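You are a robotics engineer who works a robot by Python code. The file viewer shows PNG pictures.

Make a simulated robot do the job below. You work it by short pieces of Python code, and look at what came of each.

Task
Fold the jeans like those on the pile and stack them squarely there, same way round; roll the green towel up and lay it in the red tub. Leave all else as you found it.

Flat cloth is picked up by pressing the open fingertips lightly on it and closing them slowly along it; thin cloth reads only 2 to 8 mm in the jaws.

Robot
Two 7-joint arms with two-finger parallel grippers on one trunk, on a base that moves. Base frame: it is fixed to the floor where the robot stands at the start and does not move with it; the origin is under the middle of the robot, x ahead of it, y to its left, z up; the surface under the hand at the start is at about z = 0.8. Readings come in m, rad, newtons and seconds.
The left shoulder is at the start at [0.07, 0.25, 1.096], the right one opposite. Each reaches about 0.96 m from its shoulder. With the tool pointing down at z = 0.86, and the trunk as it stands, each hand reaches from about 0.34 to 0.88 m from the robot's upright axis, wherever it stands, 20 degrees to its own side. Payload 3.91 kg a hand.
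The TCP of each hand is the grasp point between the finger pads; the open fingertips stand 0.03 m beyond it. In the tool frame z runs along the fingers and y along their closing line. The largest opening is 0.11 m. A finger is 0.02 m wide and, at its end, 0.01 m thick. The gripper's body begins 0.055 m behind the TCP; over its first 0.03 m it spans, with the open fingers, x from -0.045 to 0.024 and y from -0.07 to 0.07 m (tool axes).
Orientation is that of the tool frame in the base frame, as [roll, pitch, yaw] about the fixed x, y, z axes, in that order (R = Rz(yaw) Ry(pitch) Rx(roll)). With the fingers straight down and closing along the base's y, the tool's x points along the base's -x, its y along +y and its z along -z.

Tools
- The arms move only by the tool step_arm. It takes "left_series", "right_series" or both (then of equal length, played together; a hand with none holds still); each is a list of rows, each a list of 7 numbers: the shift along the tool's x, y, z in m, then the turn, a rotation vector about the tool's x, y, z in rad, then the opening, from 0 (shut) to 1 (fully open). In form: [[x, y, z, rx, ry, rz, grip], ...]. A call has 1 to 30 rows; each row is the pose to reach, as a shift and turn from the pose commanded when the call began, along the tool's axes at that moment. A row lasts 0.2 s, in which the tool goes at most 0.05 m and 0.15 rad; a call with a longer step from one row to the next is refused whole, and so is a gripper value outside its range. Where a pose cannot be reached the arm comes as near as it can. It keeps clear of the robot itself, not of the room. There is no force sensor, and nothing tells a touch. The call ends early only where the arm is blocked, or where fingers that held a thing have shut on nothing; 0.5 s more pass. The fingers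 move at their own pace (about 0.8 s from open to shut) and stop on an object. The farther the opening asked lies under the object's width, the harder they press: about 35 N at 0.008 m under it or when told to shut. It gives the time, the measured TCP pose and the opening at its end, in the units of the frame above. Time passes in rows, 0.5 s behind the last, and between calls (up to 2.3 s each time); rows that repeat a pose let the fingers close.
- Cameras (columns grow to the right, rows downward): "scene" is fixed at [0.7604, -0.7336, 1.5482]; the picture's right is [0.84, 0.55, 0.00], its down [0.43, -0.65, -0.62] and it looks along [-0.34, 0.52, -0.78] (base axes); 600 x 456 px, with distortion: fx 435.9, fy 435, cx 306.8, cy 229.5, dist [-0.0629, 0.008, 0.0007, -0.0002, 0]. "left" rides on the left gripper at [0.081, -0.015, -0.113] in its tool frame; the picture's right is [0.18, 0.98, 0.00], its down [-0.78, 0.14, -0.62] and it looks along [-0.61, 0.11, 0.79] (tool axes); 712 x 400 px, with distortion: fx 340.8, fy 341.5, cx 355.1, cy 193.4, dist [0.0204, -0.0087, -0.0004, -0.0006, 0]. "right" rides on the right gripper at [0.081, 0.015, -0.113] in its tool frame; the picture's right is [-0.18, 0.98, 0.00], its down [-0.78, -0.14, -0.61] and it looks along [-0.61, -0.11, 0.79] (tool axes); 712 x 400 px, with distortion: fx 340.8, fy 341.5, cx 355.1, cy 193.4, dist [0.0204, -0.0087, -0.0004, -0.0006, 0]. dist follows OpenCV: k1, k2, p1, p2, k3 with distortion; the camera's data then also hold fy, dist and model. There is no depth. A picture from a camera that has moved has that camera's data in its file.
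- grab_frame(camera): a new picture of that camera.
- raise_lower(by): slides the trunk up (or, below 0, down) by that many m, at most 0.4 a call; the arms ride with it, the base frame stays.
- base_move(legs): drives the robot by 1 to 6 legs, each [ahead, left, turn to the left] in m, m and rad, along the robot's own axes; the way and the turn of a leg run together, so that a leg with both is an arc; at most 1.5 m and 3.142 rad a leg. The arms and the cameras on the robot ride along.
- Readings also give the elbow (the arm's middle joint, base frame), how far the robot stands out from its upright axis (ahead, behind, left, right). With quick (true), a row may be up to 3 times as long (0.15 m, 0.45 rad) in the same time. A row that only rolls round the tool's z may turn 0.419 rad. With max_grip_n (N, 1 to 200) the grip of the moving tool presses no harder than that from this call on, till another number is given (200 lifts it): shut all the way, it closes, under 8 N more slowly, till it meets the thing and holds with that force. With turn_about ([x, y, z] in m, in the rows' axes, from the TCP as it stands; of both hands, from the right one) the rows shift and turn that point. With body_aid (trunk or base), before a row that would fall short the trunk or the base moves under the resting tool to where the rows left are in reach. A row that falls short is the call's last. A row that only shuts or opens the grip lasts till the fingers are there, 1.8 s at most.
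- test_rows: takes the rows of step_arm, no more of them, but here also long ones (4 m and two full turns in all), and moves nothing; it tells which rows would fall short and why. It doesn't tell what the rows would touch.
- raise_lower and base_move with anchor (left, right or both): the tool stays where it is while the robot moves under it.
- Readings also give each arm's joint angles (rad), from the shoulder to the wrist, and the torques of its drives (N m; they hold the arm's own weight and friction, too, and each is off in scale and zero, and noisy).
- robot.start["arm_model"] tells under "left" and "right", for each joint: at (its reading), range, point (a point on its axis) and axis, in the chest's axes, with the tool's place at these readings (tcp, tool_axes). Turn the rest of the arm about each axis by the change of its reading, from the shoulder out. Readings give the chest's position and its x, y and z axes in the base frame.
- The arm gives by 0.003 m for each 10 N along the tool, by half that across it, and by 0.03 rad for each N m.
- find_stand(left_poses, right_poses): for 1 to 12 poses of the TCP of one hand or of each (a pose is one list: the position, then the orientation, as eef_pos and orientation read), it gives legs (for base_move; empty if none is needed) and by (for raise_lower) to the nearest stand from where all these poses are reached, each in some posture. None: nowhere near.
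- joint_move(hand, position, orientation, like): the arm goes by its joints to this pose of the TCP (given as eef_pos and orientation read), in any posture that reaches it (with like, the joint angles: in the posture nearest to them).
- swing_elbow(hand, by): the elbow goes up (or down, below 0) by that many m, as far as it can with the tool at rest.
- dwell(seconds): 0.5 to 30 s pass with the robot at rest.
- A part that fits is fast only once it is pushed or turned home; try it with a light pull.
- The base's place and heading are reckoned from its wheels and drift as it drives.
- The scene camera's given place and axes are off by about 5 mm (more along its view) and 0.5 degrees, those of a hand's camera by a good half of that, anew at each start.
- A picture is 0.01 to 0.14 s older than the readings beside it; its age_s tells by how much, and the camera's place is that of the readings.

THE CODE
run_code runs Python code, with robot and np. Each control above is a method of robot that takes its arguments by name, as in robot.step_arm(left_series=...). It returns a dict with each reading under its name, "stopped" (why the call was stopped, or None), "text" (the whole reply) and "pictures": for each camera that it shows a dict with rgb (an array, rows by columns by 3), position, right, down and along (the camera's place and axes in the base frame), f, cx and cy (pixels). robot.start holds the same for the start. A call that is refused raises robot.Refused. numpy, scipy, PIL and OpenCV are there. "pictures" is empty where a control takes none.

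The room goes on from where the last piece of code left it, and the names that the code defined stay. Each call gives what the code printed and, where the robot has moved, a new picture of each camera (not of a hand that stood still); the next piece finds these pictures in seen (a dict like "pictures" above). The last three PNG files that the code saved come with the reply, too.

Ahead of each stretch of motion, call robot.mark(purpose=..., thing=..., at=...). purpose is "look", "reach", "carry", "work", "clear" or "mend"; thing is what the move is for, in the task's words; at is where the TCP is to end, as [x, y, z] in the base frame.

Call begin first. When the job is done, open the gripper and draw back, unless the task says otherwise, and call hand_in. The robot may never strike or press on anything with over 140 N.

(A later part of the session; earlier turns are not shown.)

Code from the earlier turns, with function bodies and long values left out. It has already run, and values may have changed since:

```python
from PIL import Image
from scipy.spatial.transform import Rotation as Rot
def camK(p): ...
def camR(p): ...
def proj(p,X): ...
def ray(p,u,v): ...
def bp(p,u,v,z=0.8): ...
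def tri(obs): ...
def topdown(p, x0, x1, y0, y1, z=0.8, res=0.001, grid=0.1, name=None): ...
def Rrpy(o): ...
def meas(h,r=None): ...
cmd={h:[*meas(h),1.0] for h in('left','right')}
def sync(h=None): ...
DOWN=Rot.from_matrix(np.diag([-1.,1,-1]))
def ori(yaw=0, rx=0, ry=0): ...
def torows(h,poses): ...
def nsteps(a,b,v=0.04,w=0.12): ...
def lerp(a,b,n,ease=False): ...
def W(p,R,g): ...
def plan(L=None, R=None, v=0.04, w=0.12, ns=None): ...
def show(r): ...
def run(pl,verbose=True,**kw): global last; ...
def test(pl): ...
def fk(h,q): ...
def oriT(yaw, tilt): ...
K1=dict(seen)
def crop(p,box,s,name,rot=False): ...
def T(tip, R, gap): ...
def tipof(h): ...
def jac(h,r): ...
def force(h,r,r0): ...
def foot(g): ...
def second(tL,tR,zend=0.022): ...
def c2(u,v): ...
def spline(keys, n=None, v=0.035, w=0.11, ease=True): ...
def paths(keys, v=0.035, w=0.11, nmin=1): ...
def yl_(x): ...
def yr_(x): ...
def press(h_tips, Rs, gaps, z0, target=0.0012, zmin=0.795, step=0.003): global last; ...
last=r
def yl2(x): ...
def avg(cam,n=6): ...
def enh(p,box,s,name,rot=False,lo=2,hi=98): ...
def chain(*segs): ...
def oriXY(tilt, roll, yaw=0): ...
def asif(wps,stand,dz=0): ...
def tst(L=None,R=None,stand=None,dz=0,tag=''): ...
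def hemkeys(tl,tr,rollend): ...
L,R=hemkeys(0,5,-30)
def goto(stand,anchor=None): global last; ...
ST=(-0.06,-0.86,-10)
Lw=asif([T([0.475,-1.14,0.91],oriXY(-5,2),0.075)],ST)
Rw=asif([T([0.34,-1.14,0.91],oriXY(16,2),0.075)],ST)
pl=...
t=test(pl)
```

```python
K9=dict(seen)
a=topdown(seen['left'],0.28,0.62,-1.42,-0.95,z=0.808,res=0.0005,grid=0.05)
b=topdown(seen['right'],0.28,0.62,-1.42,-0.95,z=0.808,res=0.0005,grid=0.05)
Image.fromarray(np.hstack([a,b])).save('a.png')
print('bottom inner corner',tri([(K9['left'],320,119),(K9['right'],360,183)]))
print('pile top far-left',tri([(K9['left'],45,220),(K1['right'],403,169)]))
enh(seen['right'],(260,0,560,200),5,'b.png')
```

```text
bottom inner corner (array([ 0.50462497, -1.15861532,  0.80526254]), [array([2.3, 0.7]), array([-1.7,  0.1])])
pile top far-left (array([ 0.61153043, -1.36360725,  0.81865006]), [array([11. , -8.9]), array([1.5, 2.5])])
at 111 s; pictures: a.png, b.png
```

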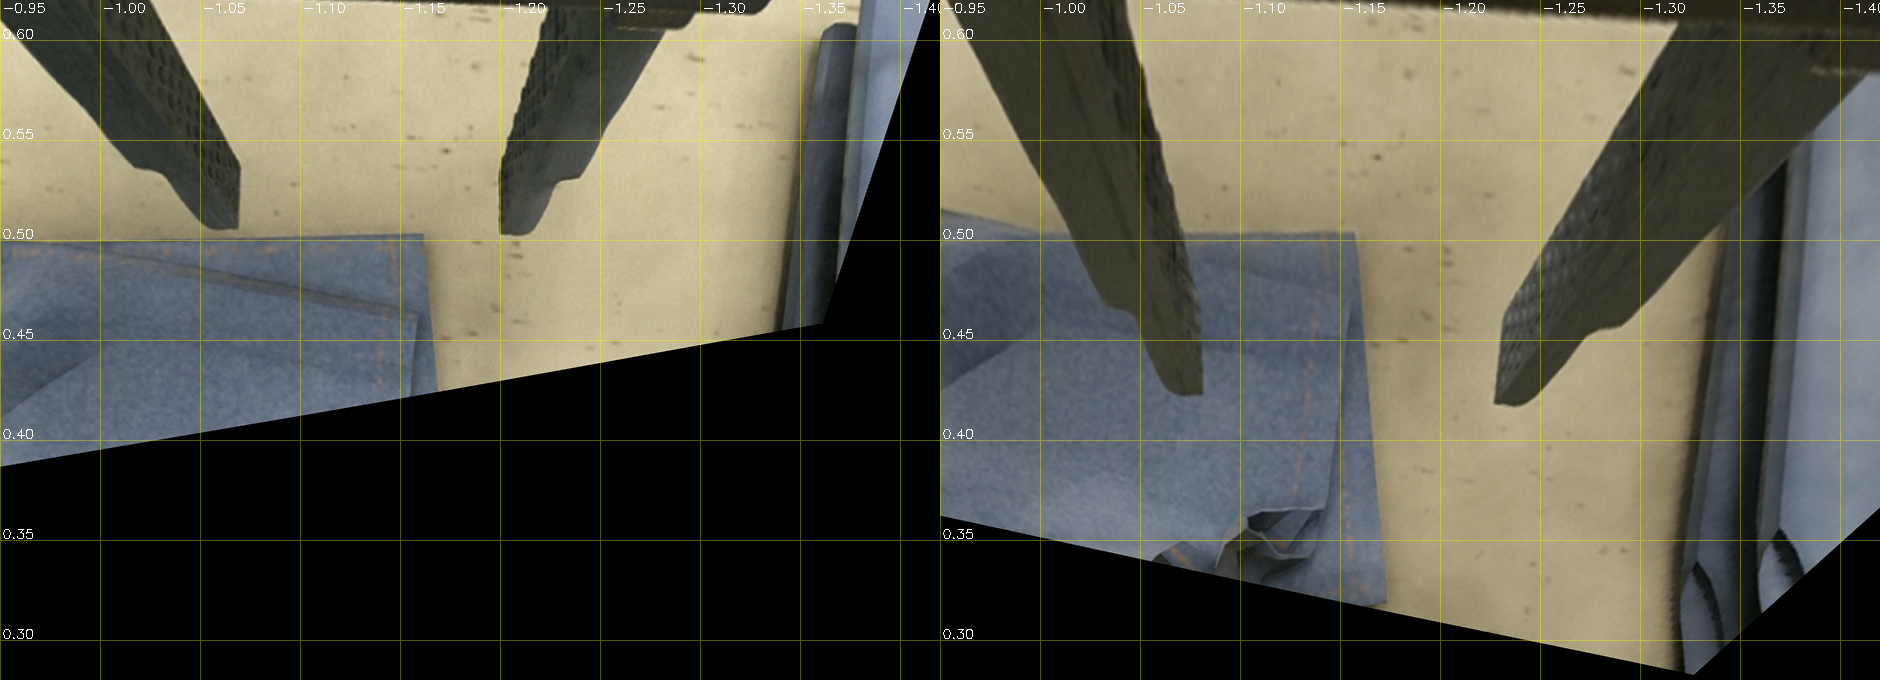

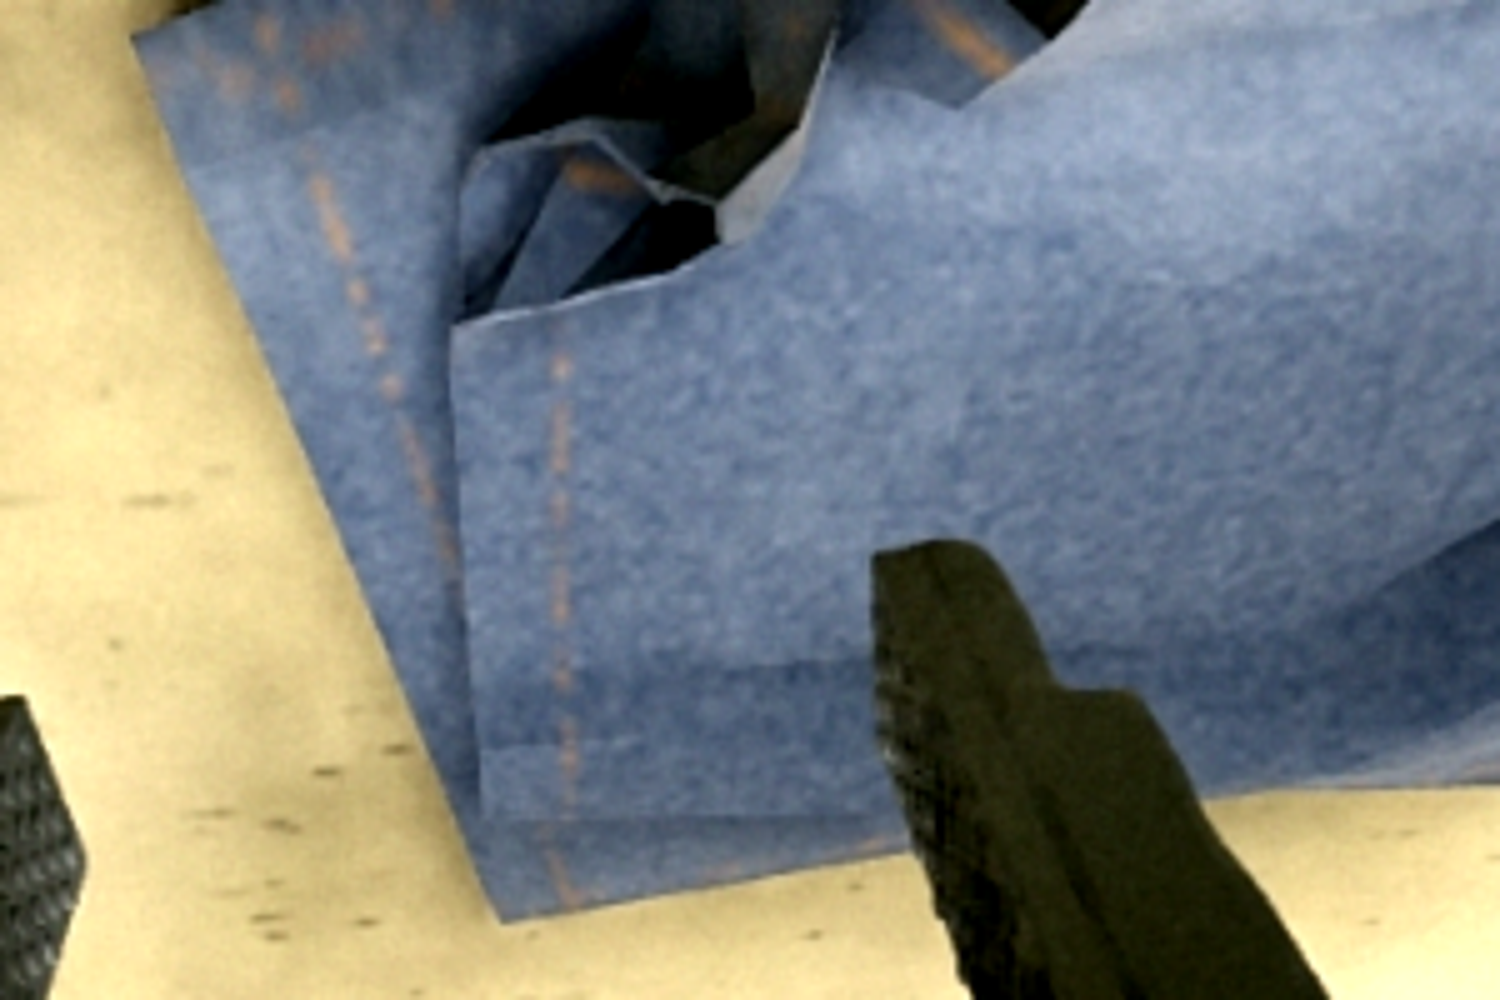

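```python
robot.mark(purpose='reach',thing='jeans',at=[0.338,-1.146,0.836])
xl,xr=0.458,0.350; yil,yir=-1.112,-1.108; gl_,gr_=0.07,0.078
RL=oriXY(-7,2.5); RR=oriXY(24,2.5)
r=run(plan(L=[T([xl,yil-gl_/2,0.85],RL,gl_),T([xl,yil-gl_/2,0.817],RL,gl_)],R=[T([xr,yir-gr_/2,0.85],RR,gr_),T([xr,yir-gr_/2,0.822],RR,gr_)],v=0.03))
z=press({'left':(xl,yil-gl_/2),'right':(xr,yir-gr_/2)},{'left':RL,'right':RR},{'left':gl_,'right':gr_},{'left':0.803,'right':0.808},target=0.0018)
```

```text
left [ 0.4615 -1.1483  0.8461] [ 3.098 -0.119 -3.136] gap 0.0702 err [-0.0002 -0.     -0.0006] q [1.03, -0.267, -1.389, 0.838, 1.068, -1.525, 1.262] elb [0.3562, -0.809, 1.093]
right [ 0.338  -1.1483  0.8495] [3.093 0.417 3.119] gap 0.0767 err [ 0.0002 -0.0001  0.0001] q [0.728, 0.969, -1.438, 2.183, -2.669, 1.171, -1.941] elb [0.073, -1.4639, 1.1059]
t 112.5 base [-0.058, -0.8607, -0.177] chest [-0.0539, -0.867, 1.2852] stopped None
0 left cmd 0.803 tip [ 0.4575 -1.1467  0.8044] give 0.0021 F [0.2 2.2 4.8]
0 right cmd 0.808 tip [ 0.3502 -1.1468  0.8114] give 0.0032 F [-0.2 -0.1  8.3]
at 113 s; pictures: scene, right, left
```

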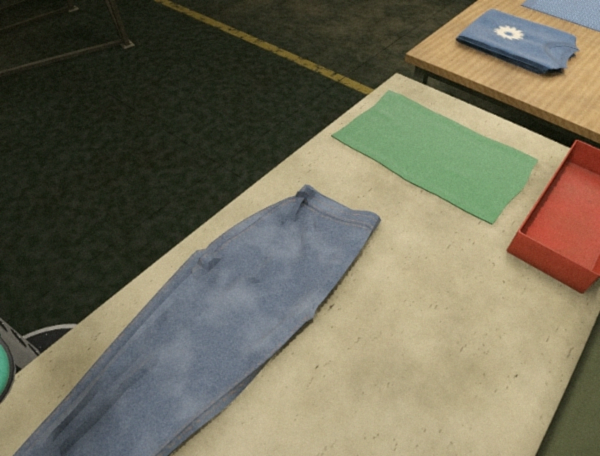

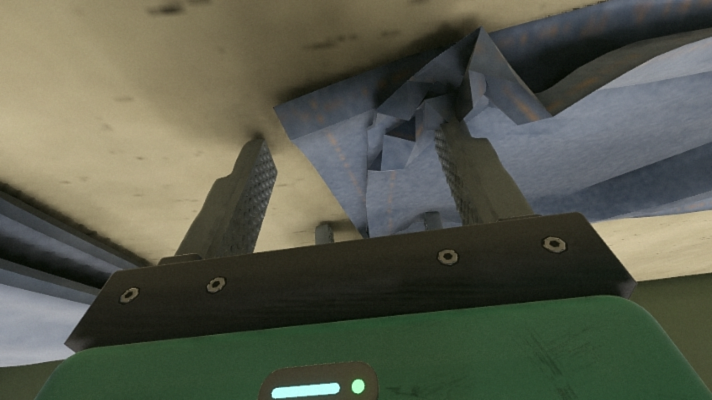

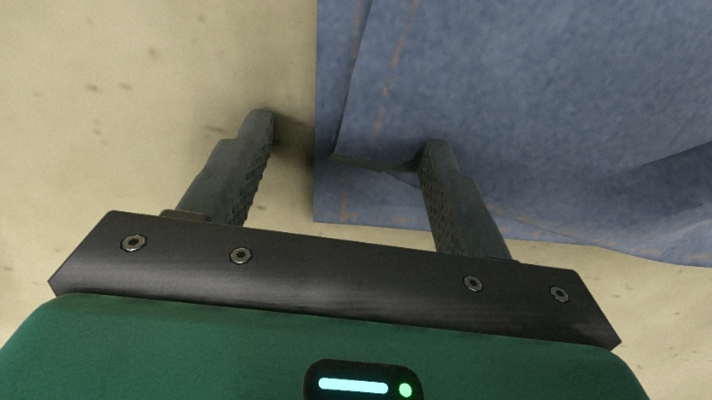

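```python
def edge_close(x,yi,g0,z,tilt,sgn=1,th=0.003,n=9,gend=0.008,rmax=10):
    # sgn=+1: inner finger on the +y side
    out=[]
    for g in list(np.linspace(g0,gend,n+1)[1:])+[0]:
        gg=max(g,gend); ro=min(rmax,np.degrees(np.arctan(th/(gg+0.005))))
        out.append(T([x,yi-sgn*gg/2,z],oriXY(tilt,sgn*ro),g))
    return out
pl={'left':edge_close(xl,yil,gl_,0.8025,-7),'right':edge_close(xr,yir,gr_,0.8085,24)}
r=run(pl)
```

```text
left [ 0.4607 -1.1221  0.8342] [ 2.97  -0.12  -3.121] gap 0.0077 err [-0.001  -0.0009  0.0024] q [1.037, -0.269, -1.449, 0.806, 1.08, -1.599, 1.272] elb [0.3561, -0.81, 1.0941]
right [ 0.3386 -1.1177  0.8393] [2.951 0.422 3.063] gap 0.0059 err [ 0.0008 -0.0009  0.0038] q [0.686, 0.939, -1.422, 2.159, -2.667, 1.058, -1.906] elb [0.073, -1.4561, 1.0921]
t 115.4 base [-0.058, -0.8607, -0.177] chest [-0.055, -0.8664, 1.2853] stopped None
at 115 s; pictures: scene, right, left
```

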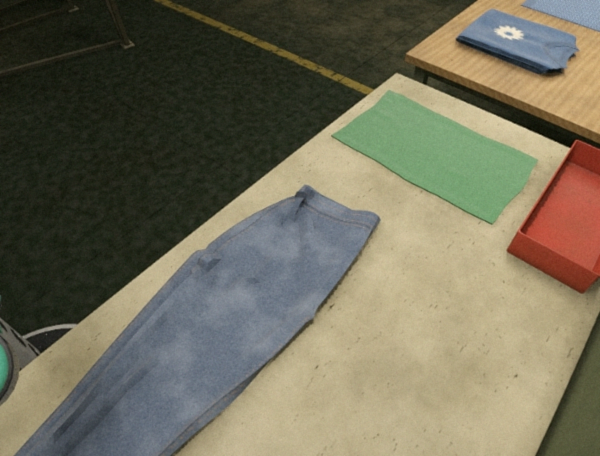

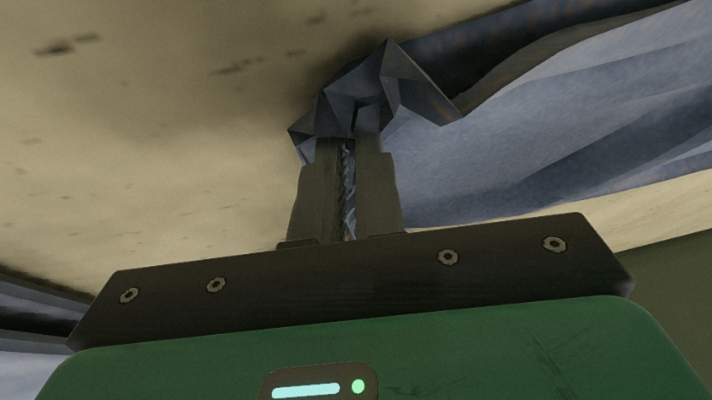

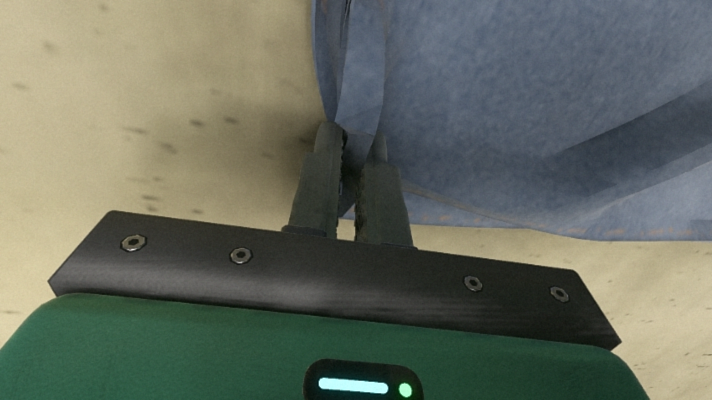

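```python
robot.mark(purpose='work',thing='jeans',at=[0.338,-1.0,1.04])
K=[(-1.105,0.86,7),(-1.065,0.945,2),(-1.0,1.01,-4)]
pl=paths({'left':[T([xl,y,z],oriXY(-7,ro),0) for y,z,ro in K],'right':[T([xr,y+0.004,z+0.003],oriXY(24,ro),0) for y,z,ro in K]},v=0.032)
t=test(pl)
if 'every row is in reach' in t['text']: r=run(pl)
```

```text
9 rows; every row is in reach
left [ 0.4615 -0.9978  1.039 ] [-3.075 -0.124  3.135] gap 0.0076 err [-0.0002  0.0001 -0.0007] q [1.189, 0.22, -1.237, 1.635, 1.33, -1.765, 1.506] elb [0.429, -0.6258, 1.1439]
right [ 0.338  -0.9943  1.0408] [-3.068  0.417 -3.112] gap 0.005 err [ 0.0002 -0.0002  0.0005] q [1.196, 0.48, -1.468, 2.368, -2.288, 1.841, -1.585] elb [0.273, -1.345, 1.154]
t 117.8 base [-0.0581, -0.8607, -0.177] chest [-0.0531, -0.8658, 1.2851] stopped None
at 118 s; pictures: scene, right, left
```

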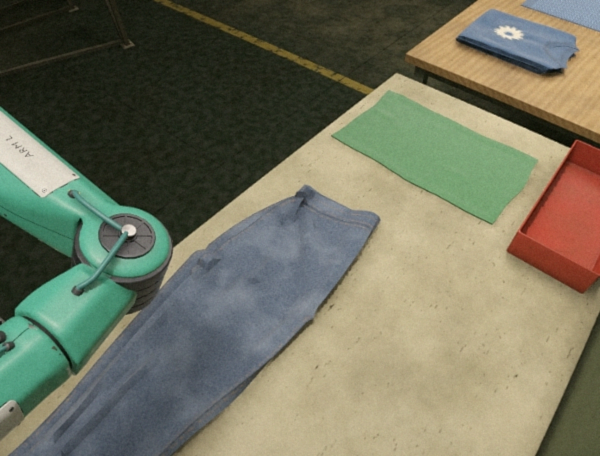

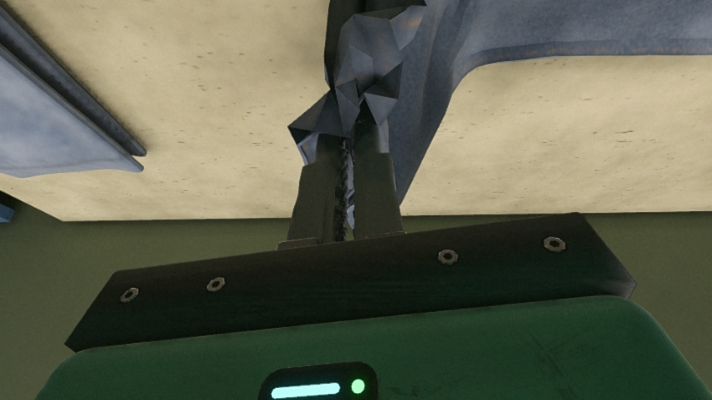

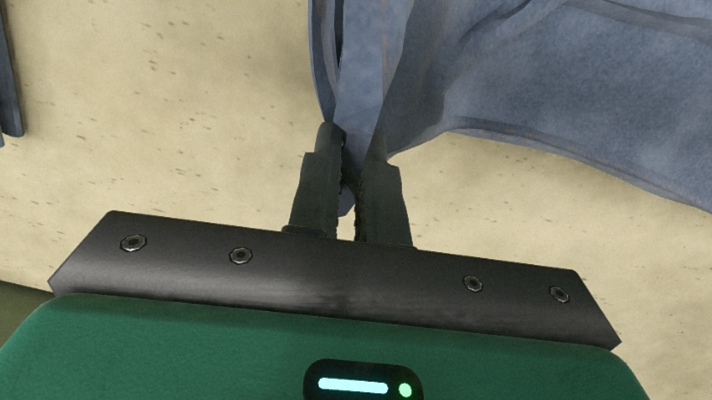

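```python
ST=(-0.058,-0.61,-10.14)
K=[(-0.69,0.955,-14),(-0.64,0.885,-24),(-0.618,0.835,-30)]
Lw=[T([xl,y,z],oriXY(-7,ro),0) for y,z,ro in K]; Rw=[T([xr,y+0.004,z+0.003],oriXY(24,ro),0) for y,z,ro in K]
Lx=Lw+[T([xl,-0.53,0.825],oriXY(-7,-20),0.05)]; Rx=Rw+[T([xr,-0.53,0.828],oriXY(24,-20),0.05)]
tst(Lx,Rx,ST)
```

```text
(-0.058, -0.61, -10.14) 0 : every row is in reach
at 118 s; pictures: scene
```

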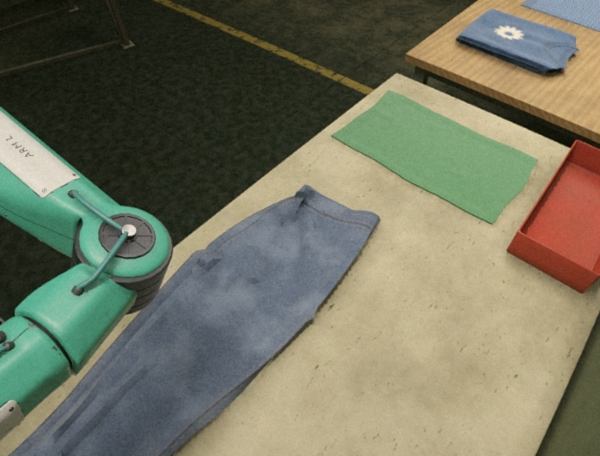

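```python
robot.mark(purpose='work',thing='jeans',at=[0.338,-0.60,0.86])
r=goto(ST)
pl=paths({'left':Lw,'right':Rw},v=0.03)
t=test(pl)
if 'every row is in reach' in t['text']: r=run(pl)
```

```text
left [ 0.4618 -0.7431  1.0398] [-3.074 -0.122  3.134] gap 0.0076 err [0. 0. 0.] q [1.189, 0.22, -1.237, 1.637, 1.33, -1.765, 1.506] elb [0.4299, -0.3729, 1.145]
right [ 0.3381 -0.7391  1.0405] [-3.066  0.418 -3.11 ] gap 0.005 err [0. 0. 0.] q [1.196, 0.48, -1.468, 2.368, -2.29, 1.841, -1.585] elb [0.2731, -1.0921, 1.1541]
t 120.3 base [-0.0606, -0.6093, -0.172] chest [-0.0526, -0.6105, 1.2851] stopped None
9 rows; every row is in reach
left [ 0.4617 -0.6043  0.8606] [-2.613 -0.101  3.077] gap 0.0074 err [ 0.     -0.0012 -0.0002] q [0.717, 0.677, -1.136, 1.78, 1.274, -1.133, 1.018] elb [0.3121, -0.182, 1.048]
right [ 0.3381 -0.6011  0.8616] [-2.582  0.361 -2.92 ] gap 0.0047 err [ 0.0003 -0.0008 -0.0001] q [1.29, -0.197, -2.11, 1.728, -2.197, 1.773, -1.325] elb [0.3487, -0.8389, 1.1679]
t 123.4 base [-0.0606, -0.6095, -0.172] chest [-0.053, -0.6095, 1.2853] stopped None
at 123 s; pictures: scene, right, left
```

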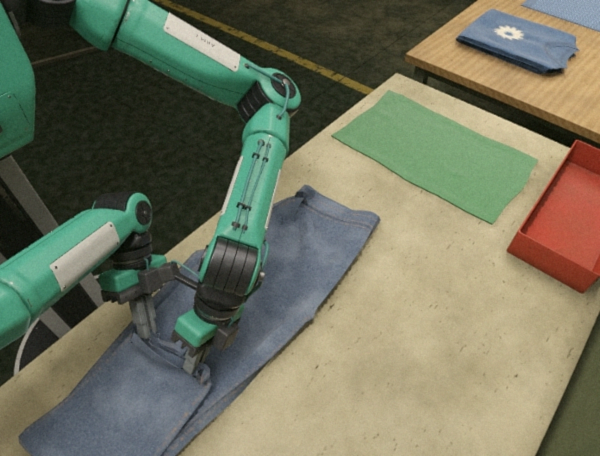

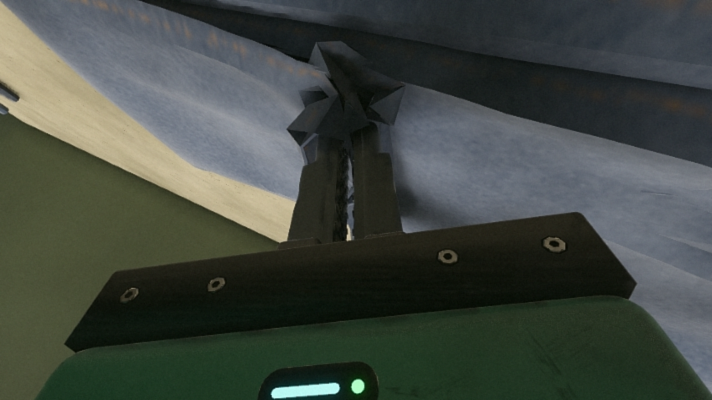

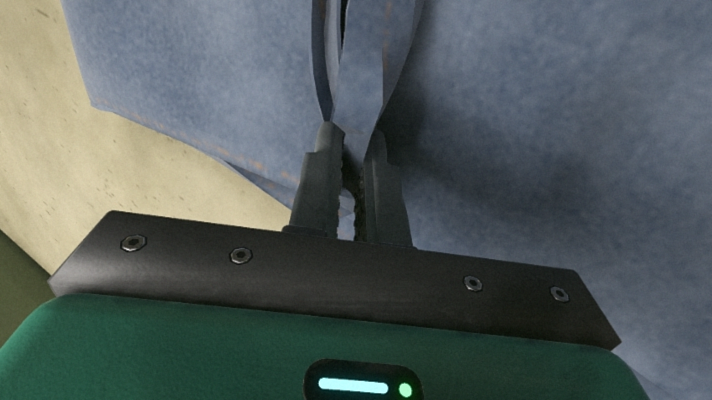

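```python
g=avg('scene',3)
topdown(g,0.2,0.75,-0.95,0.0,z=0.815,res=0.0006,grid=0.1,name='a.png')
print('knee inner',[np.round(bp(seen['left'],92,106,z),3) for z in (0.81,0.82)],[np.round(bp(seen['right'],190,166,z),3) for z in (0.81,0.82)],tri([(seen['left'],92,106),(seen['right'],190,166)]))
print('knee outer',[np.round(bp(g,20,437,z),3) for z in (0.81,0.82)])
for h in cmd: print(h,tipof(h),proj(g,tipof(h)))
enh(g,(0,260,280,456),6,'b.png')
```

```text
knee inner [array([ 0.526, -0.893,  0.81 ]), array([ 0.518, -0.873,  0.82 ])] [array([ 0.593, -0.936,  0.81 ]), array([ 0.557, -0.9  ,  0.82 ])] (array([ 0.50783787, -0.84836691,  0.83303201]), [array([-2. , -0.5]), array([ 1.2, -0.4])])
knee outer [array([ 0.284, -0.852,  0.81 ]), array([ 0.291, -0.851,  0.82 ])]
left [ 0.45811686 -0.61922941  0.83482649] [[192.51675693 374.28841827]]
right [ 0.35036059 -0.61466217  0.83781459] [[148.22470625 338.2531922 ]]
at 123 s; pictures: a.png, b.png
```

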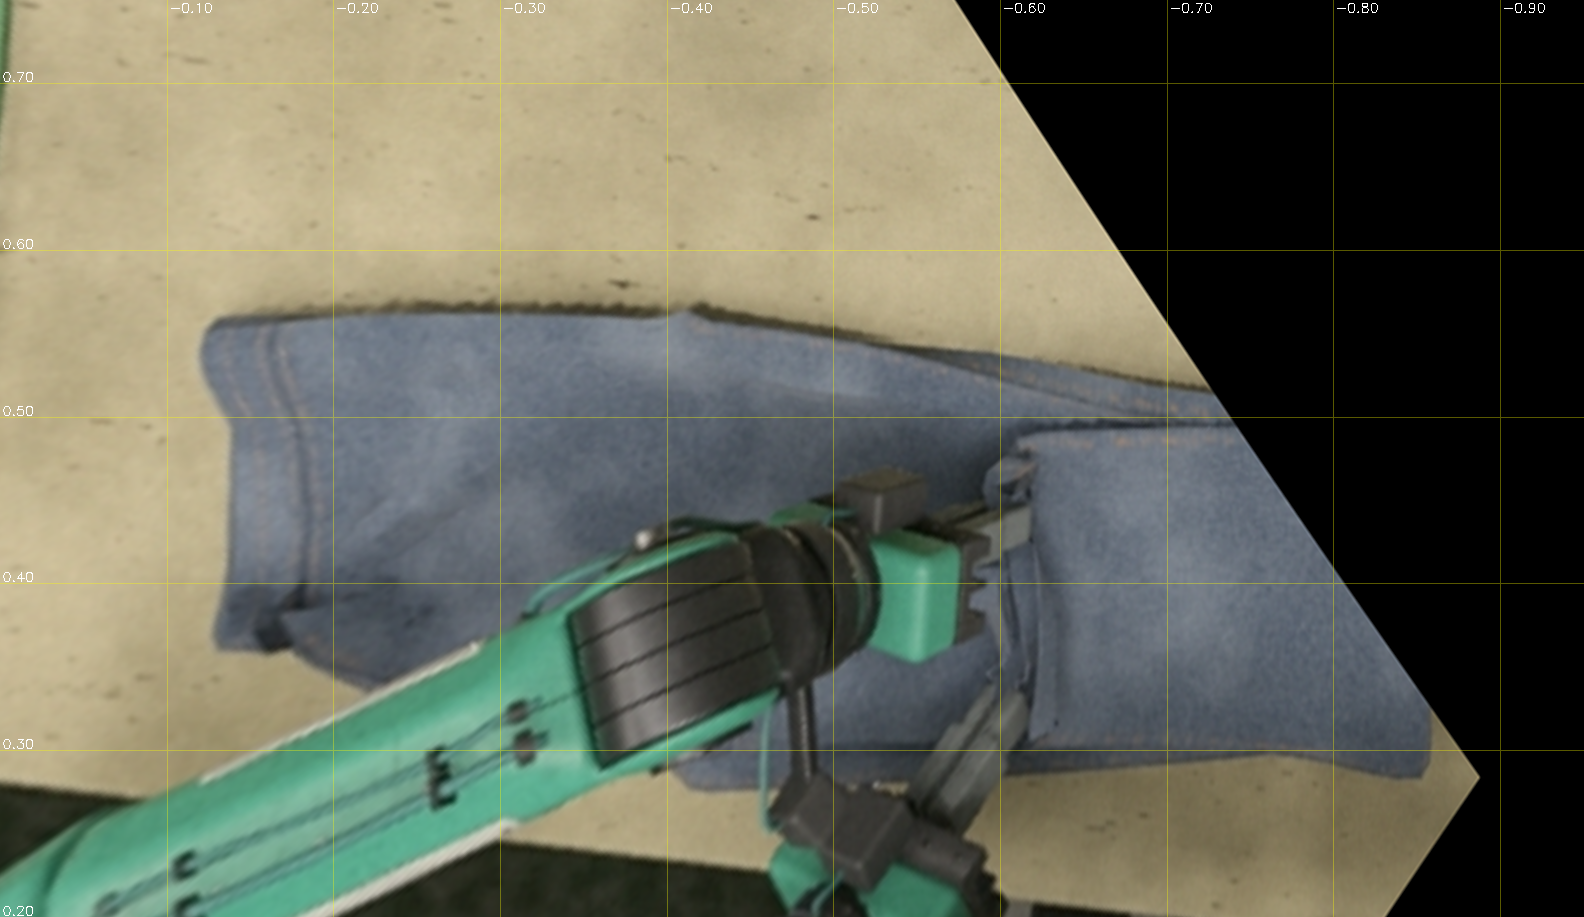

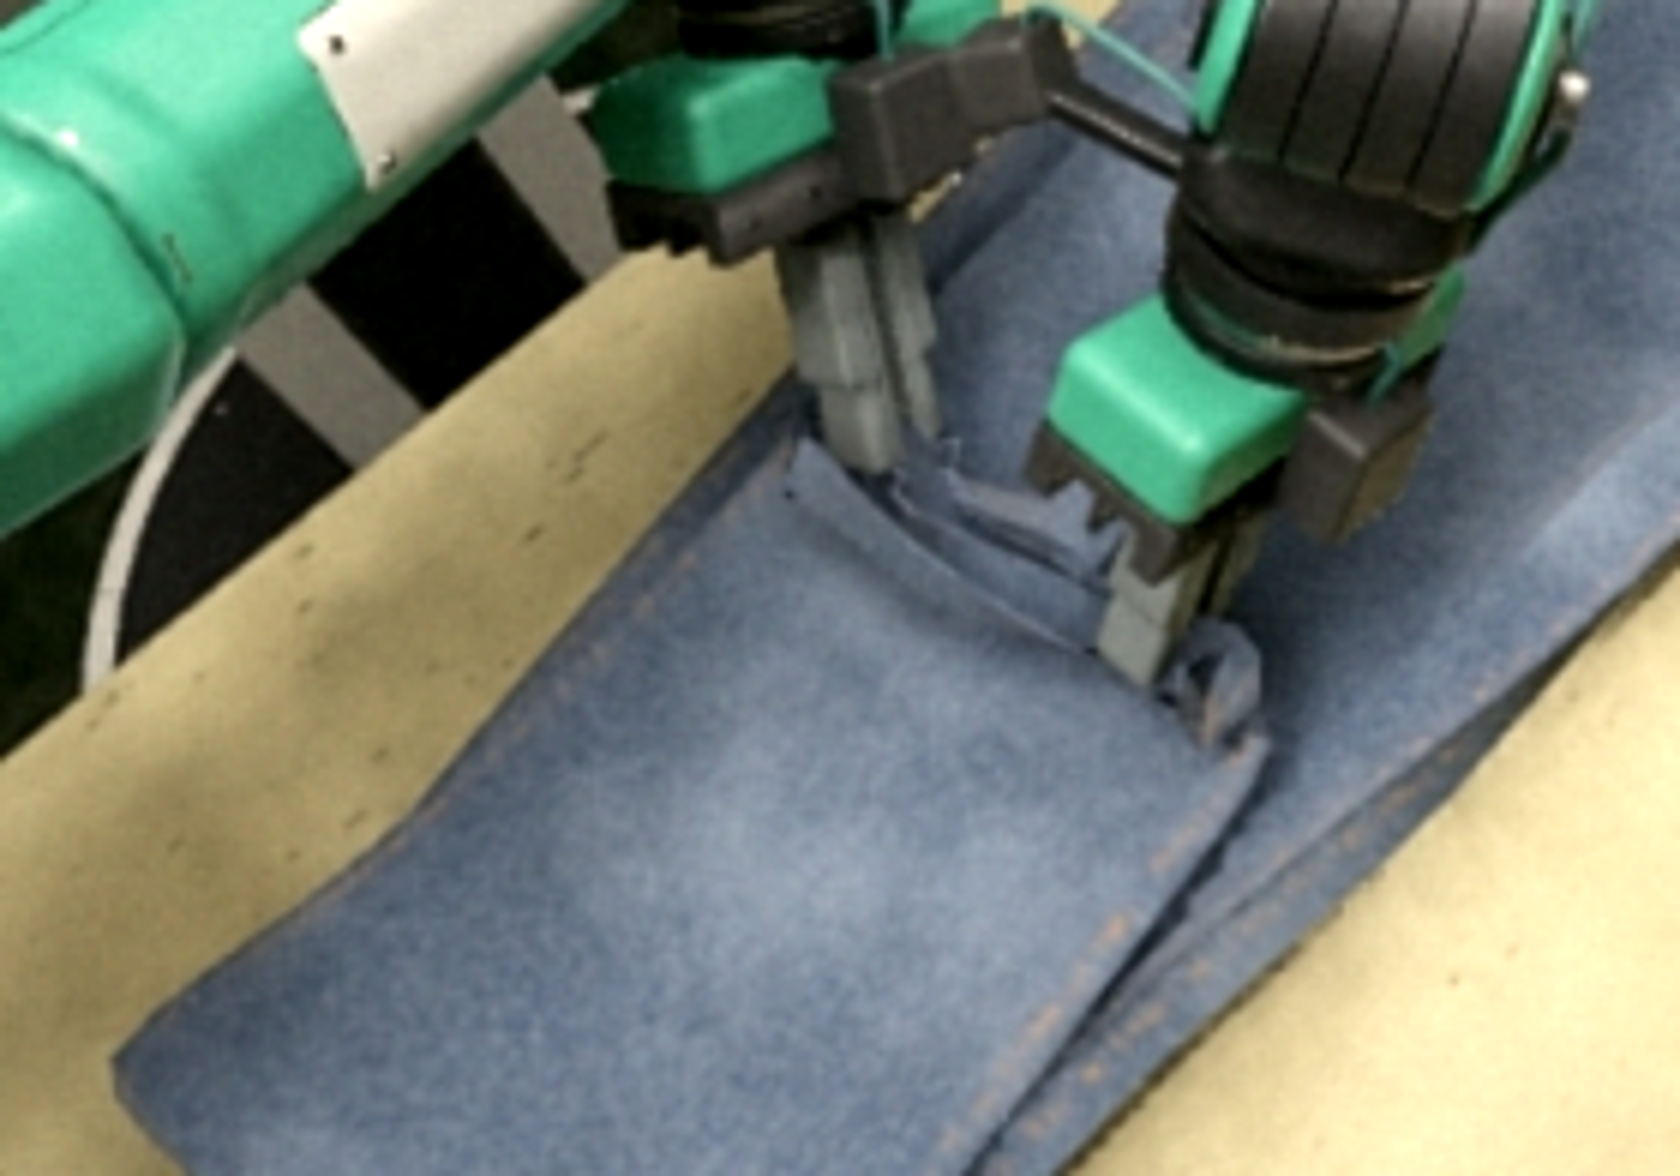

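```python
robot.mark(purpose='work',thing='jeans',at=[0.338,-0.47,0.86])
def both(y,z,ro,g): return T([xl,y,z],oriXY(-7,ro),g),T([xr,y+0.004,z+0.005],oriXY(24,ro),g)
def two(K):
    a=[both(*k) for k in K]; return {'left':[x[0] for x in a],'right':[x[1] for x in a]}
pl=chain(lambda:paths(two([(-0.585,0.832,-30,0)]),v=0.018),
         lambda:paths(two([(-0.578,0.834,-24,0.05)]),v=0.018,nmin=3),
         lambda:paths(two([(-0.55,0.826,-3,0.05),(-0.51,0.824,5,0.05),(-0.465,0.824,6,0.05),(-0.43,0.87,6,0.06),(-0.41,0.93,0,0.07)]),v=0.024))
t=test(pl)
if 'every row is in reach' in t['text']: r=run(pl)
g=avg('scene',3)
enh(g,(0,230,330,456),5,'b.png')
```

```text
20 rows; every row is in reach
left [ 0.4615 -0.4111  0.9589] [ 3.141 -0.124  3.141] gap 0.0707 err [-0.0002 -0.0011 -0.0009] q [0.949, 1.0, -1.182, 2.007, 1.325, -1.625, 1.121] elb [0.3009, -0.0877, 1.157]
right [ 0.3385 -0.4068  0.9623] [-3.137  0.419 -3.138] gap 0.0709 err [ 0.0007 -0.0008 -0.0001] q [1.295, -0.379, -1.794, 1.607, -2.236, 1.59, -1.274] elb [0.3409, -0.7661, 1.182]
t 127.9 base [-0.0606, -0.6095, -0.172] chest [-0.0531, -0.6082, 1.285] stopped None
at 128 s; pictures: scene, right, left, b.png
```

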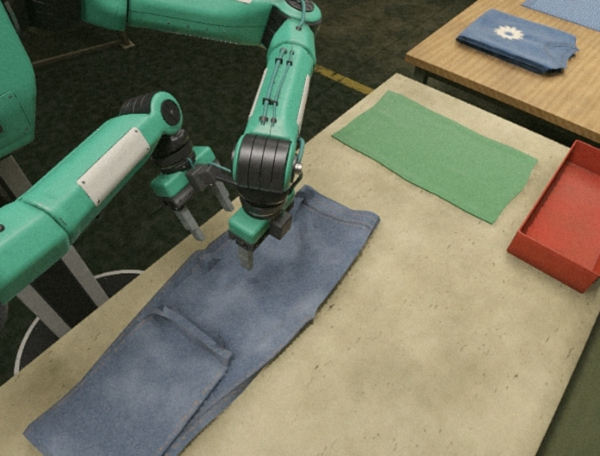

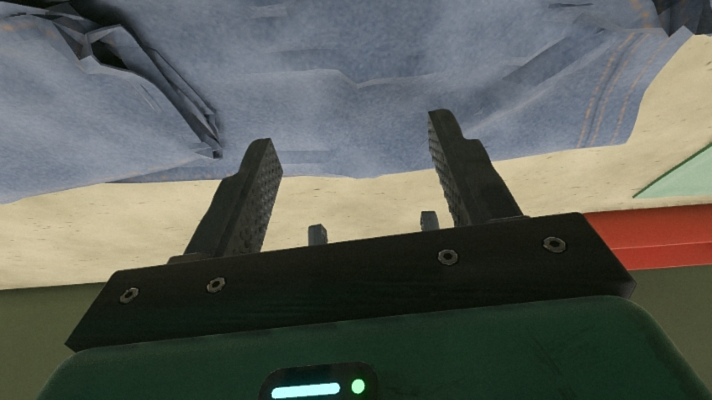

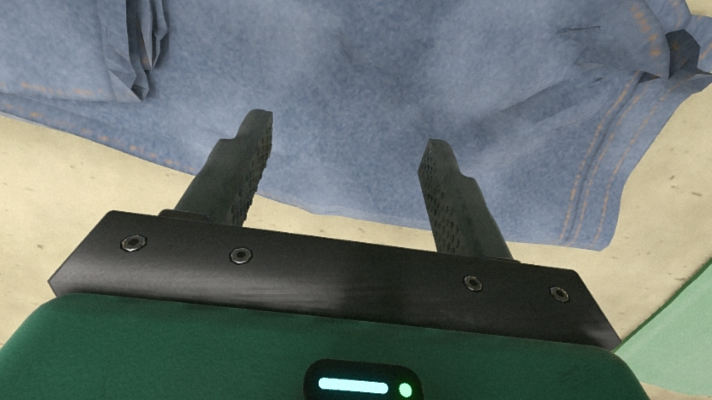

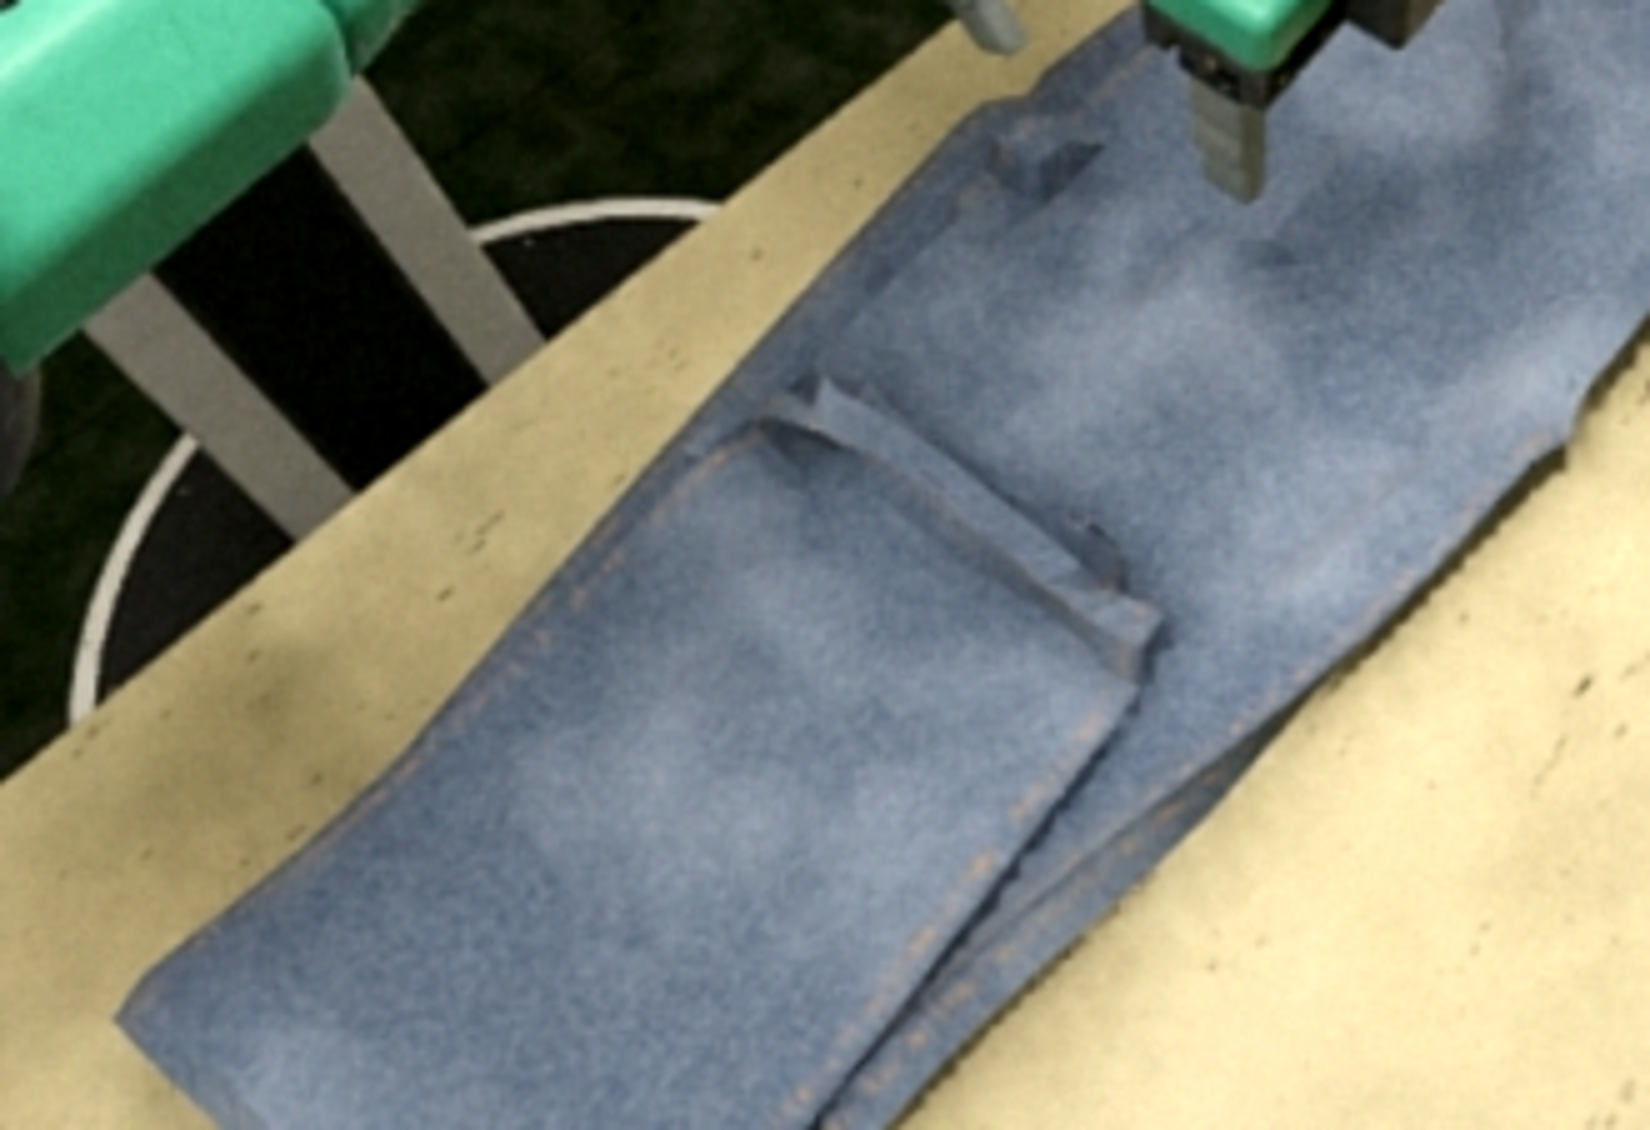

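```python
KB=dict(seen)
topdown(g,0.2,0.75,-0.95,0.0,z=0.815,res=0.0006,grid=0.1,name='a.png')
enh(seen['right'],(0,0,260,200),6,'b.png',rot=True)
enh(seen['left'],(0,0,260,160),6,'c.png',rot=True)
print(tri([(seen['right'],222,157),(seen['left'],142,101)]))
```

```text
(array([ 0.49462481, -0.56451234,  0.82006201]), [array([-0.5,  0.1]), array([0.8, 0.2])])
at 128 s; pictures: a.png, b.png, c.png
```

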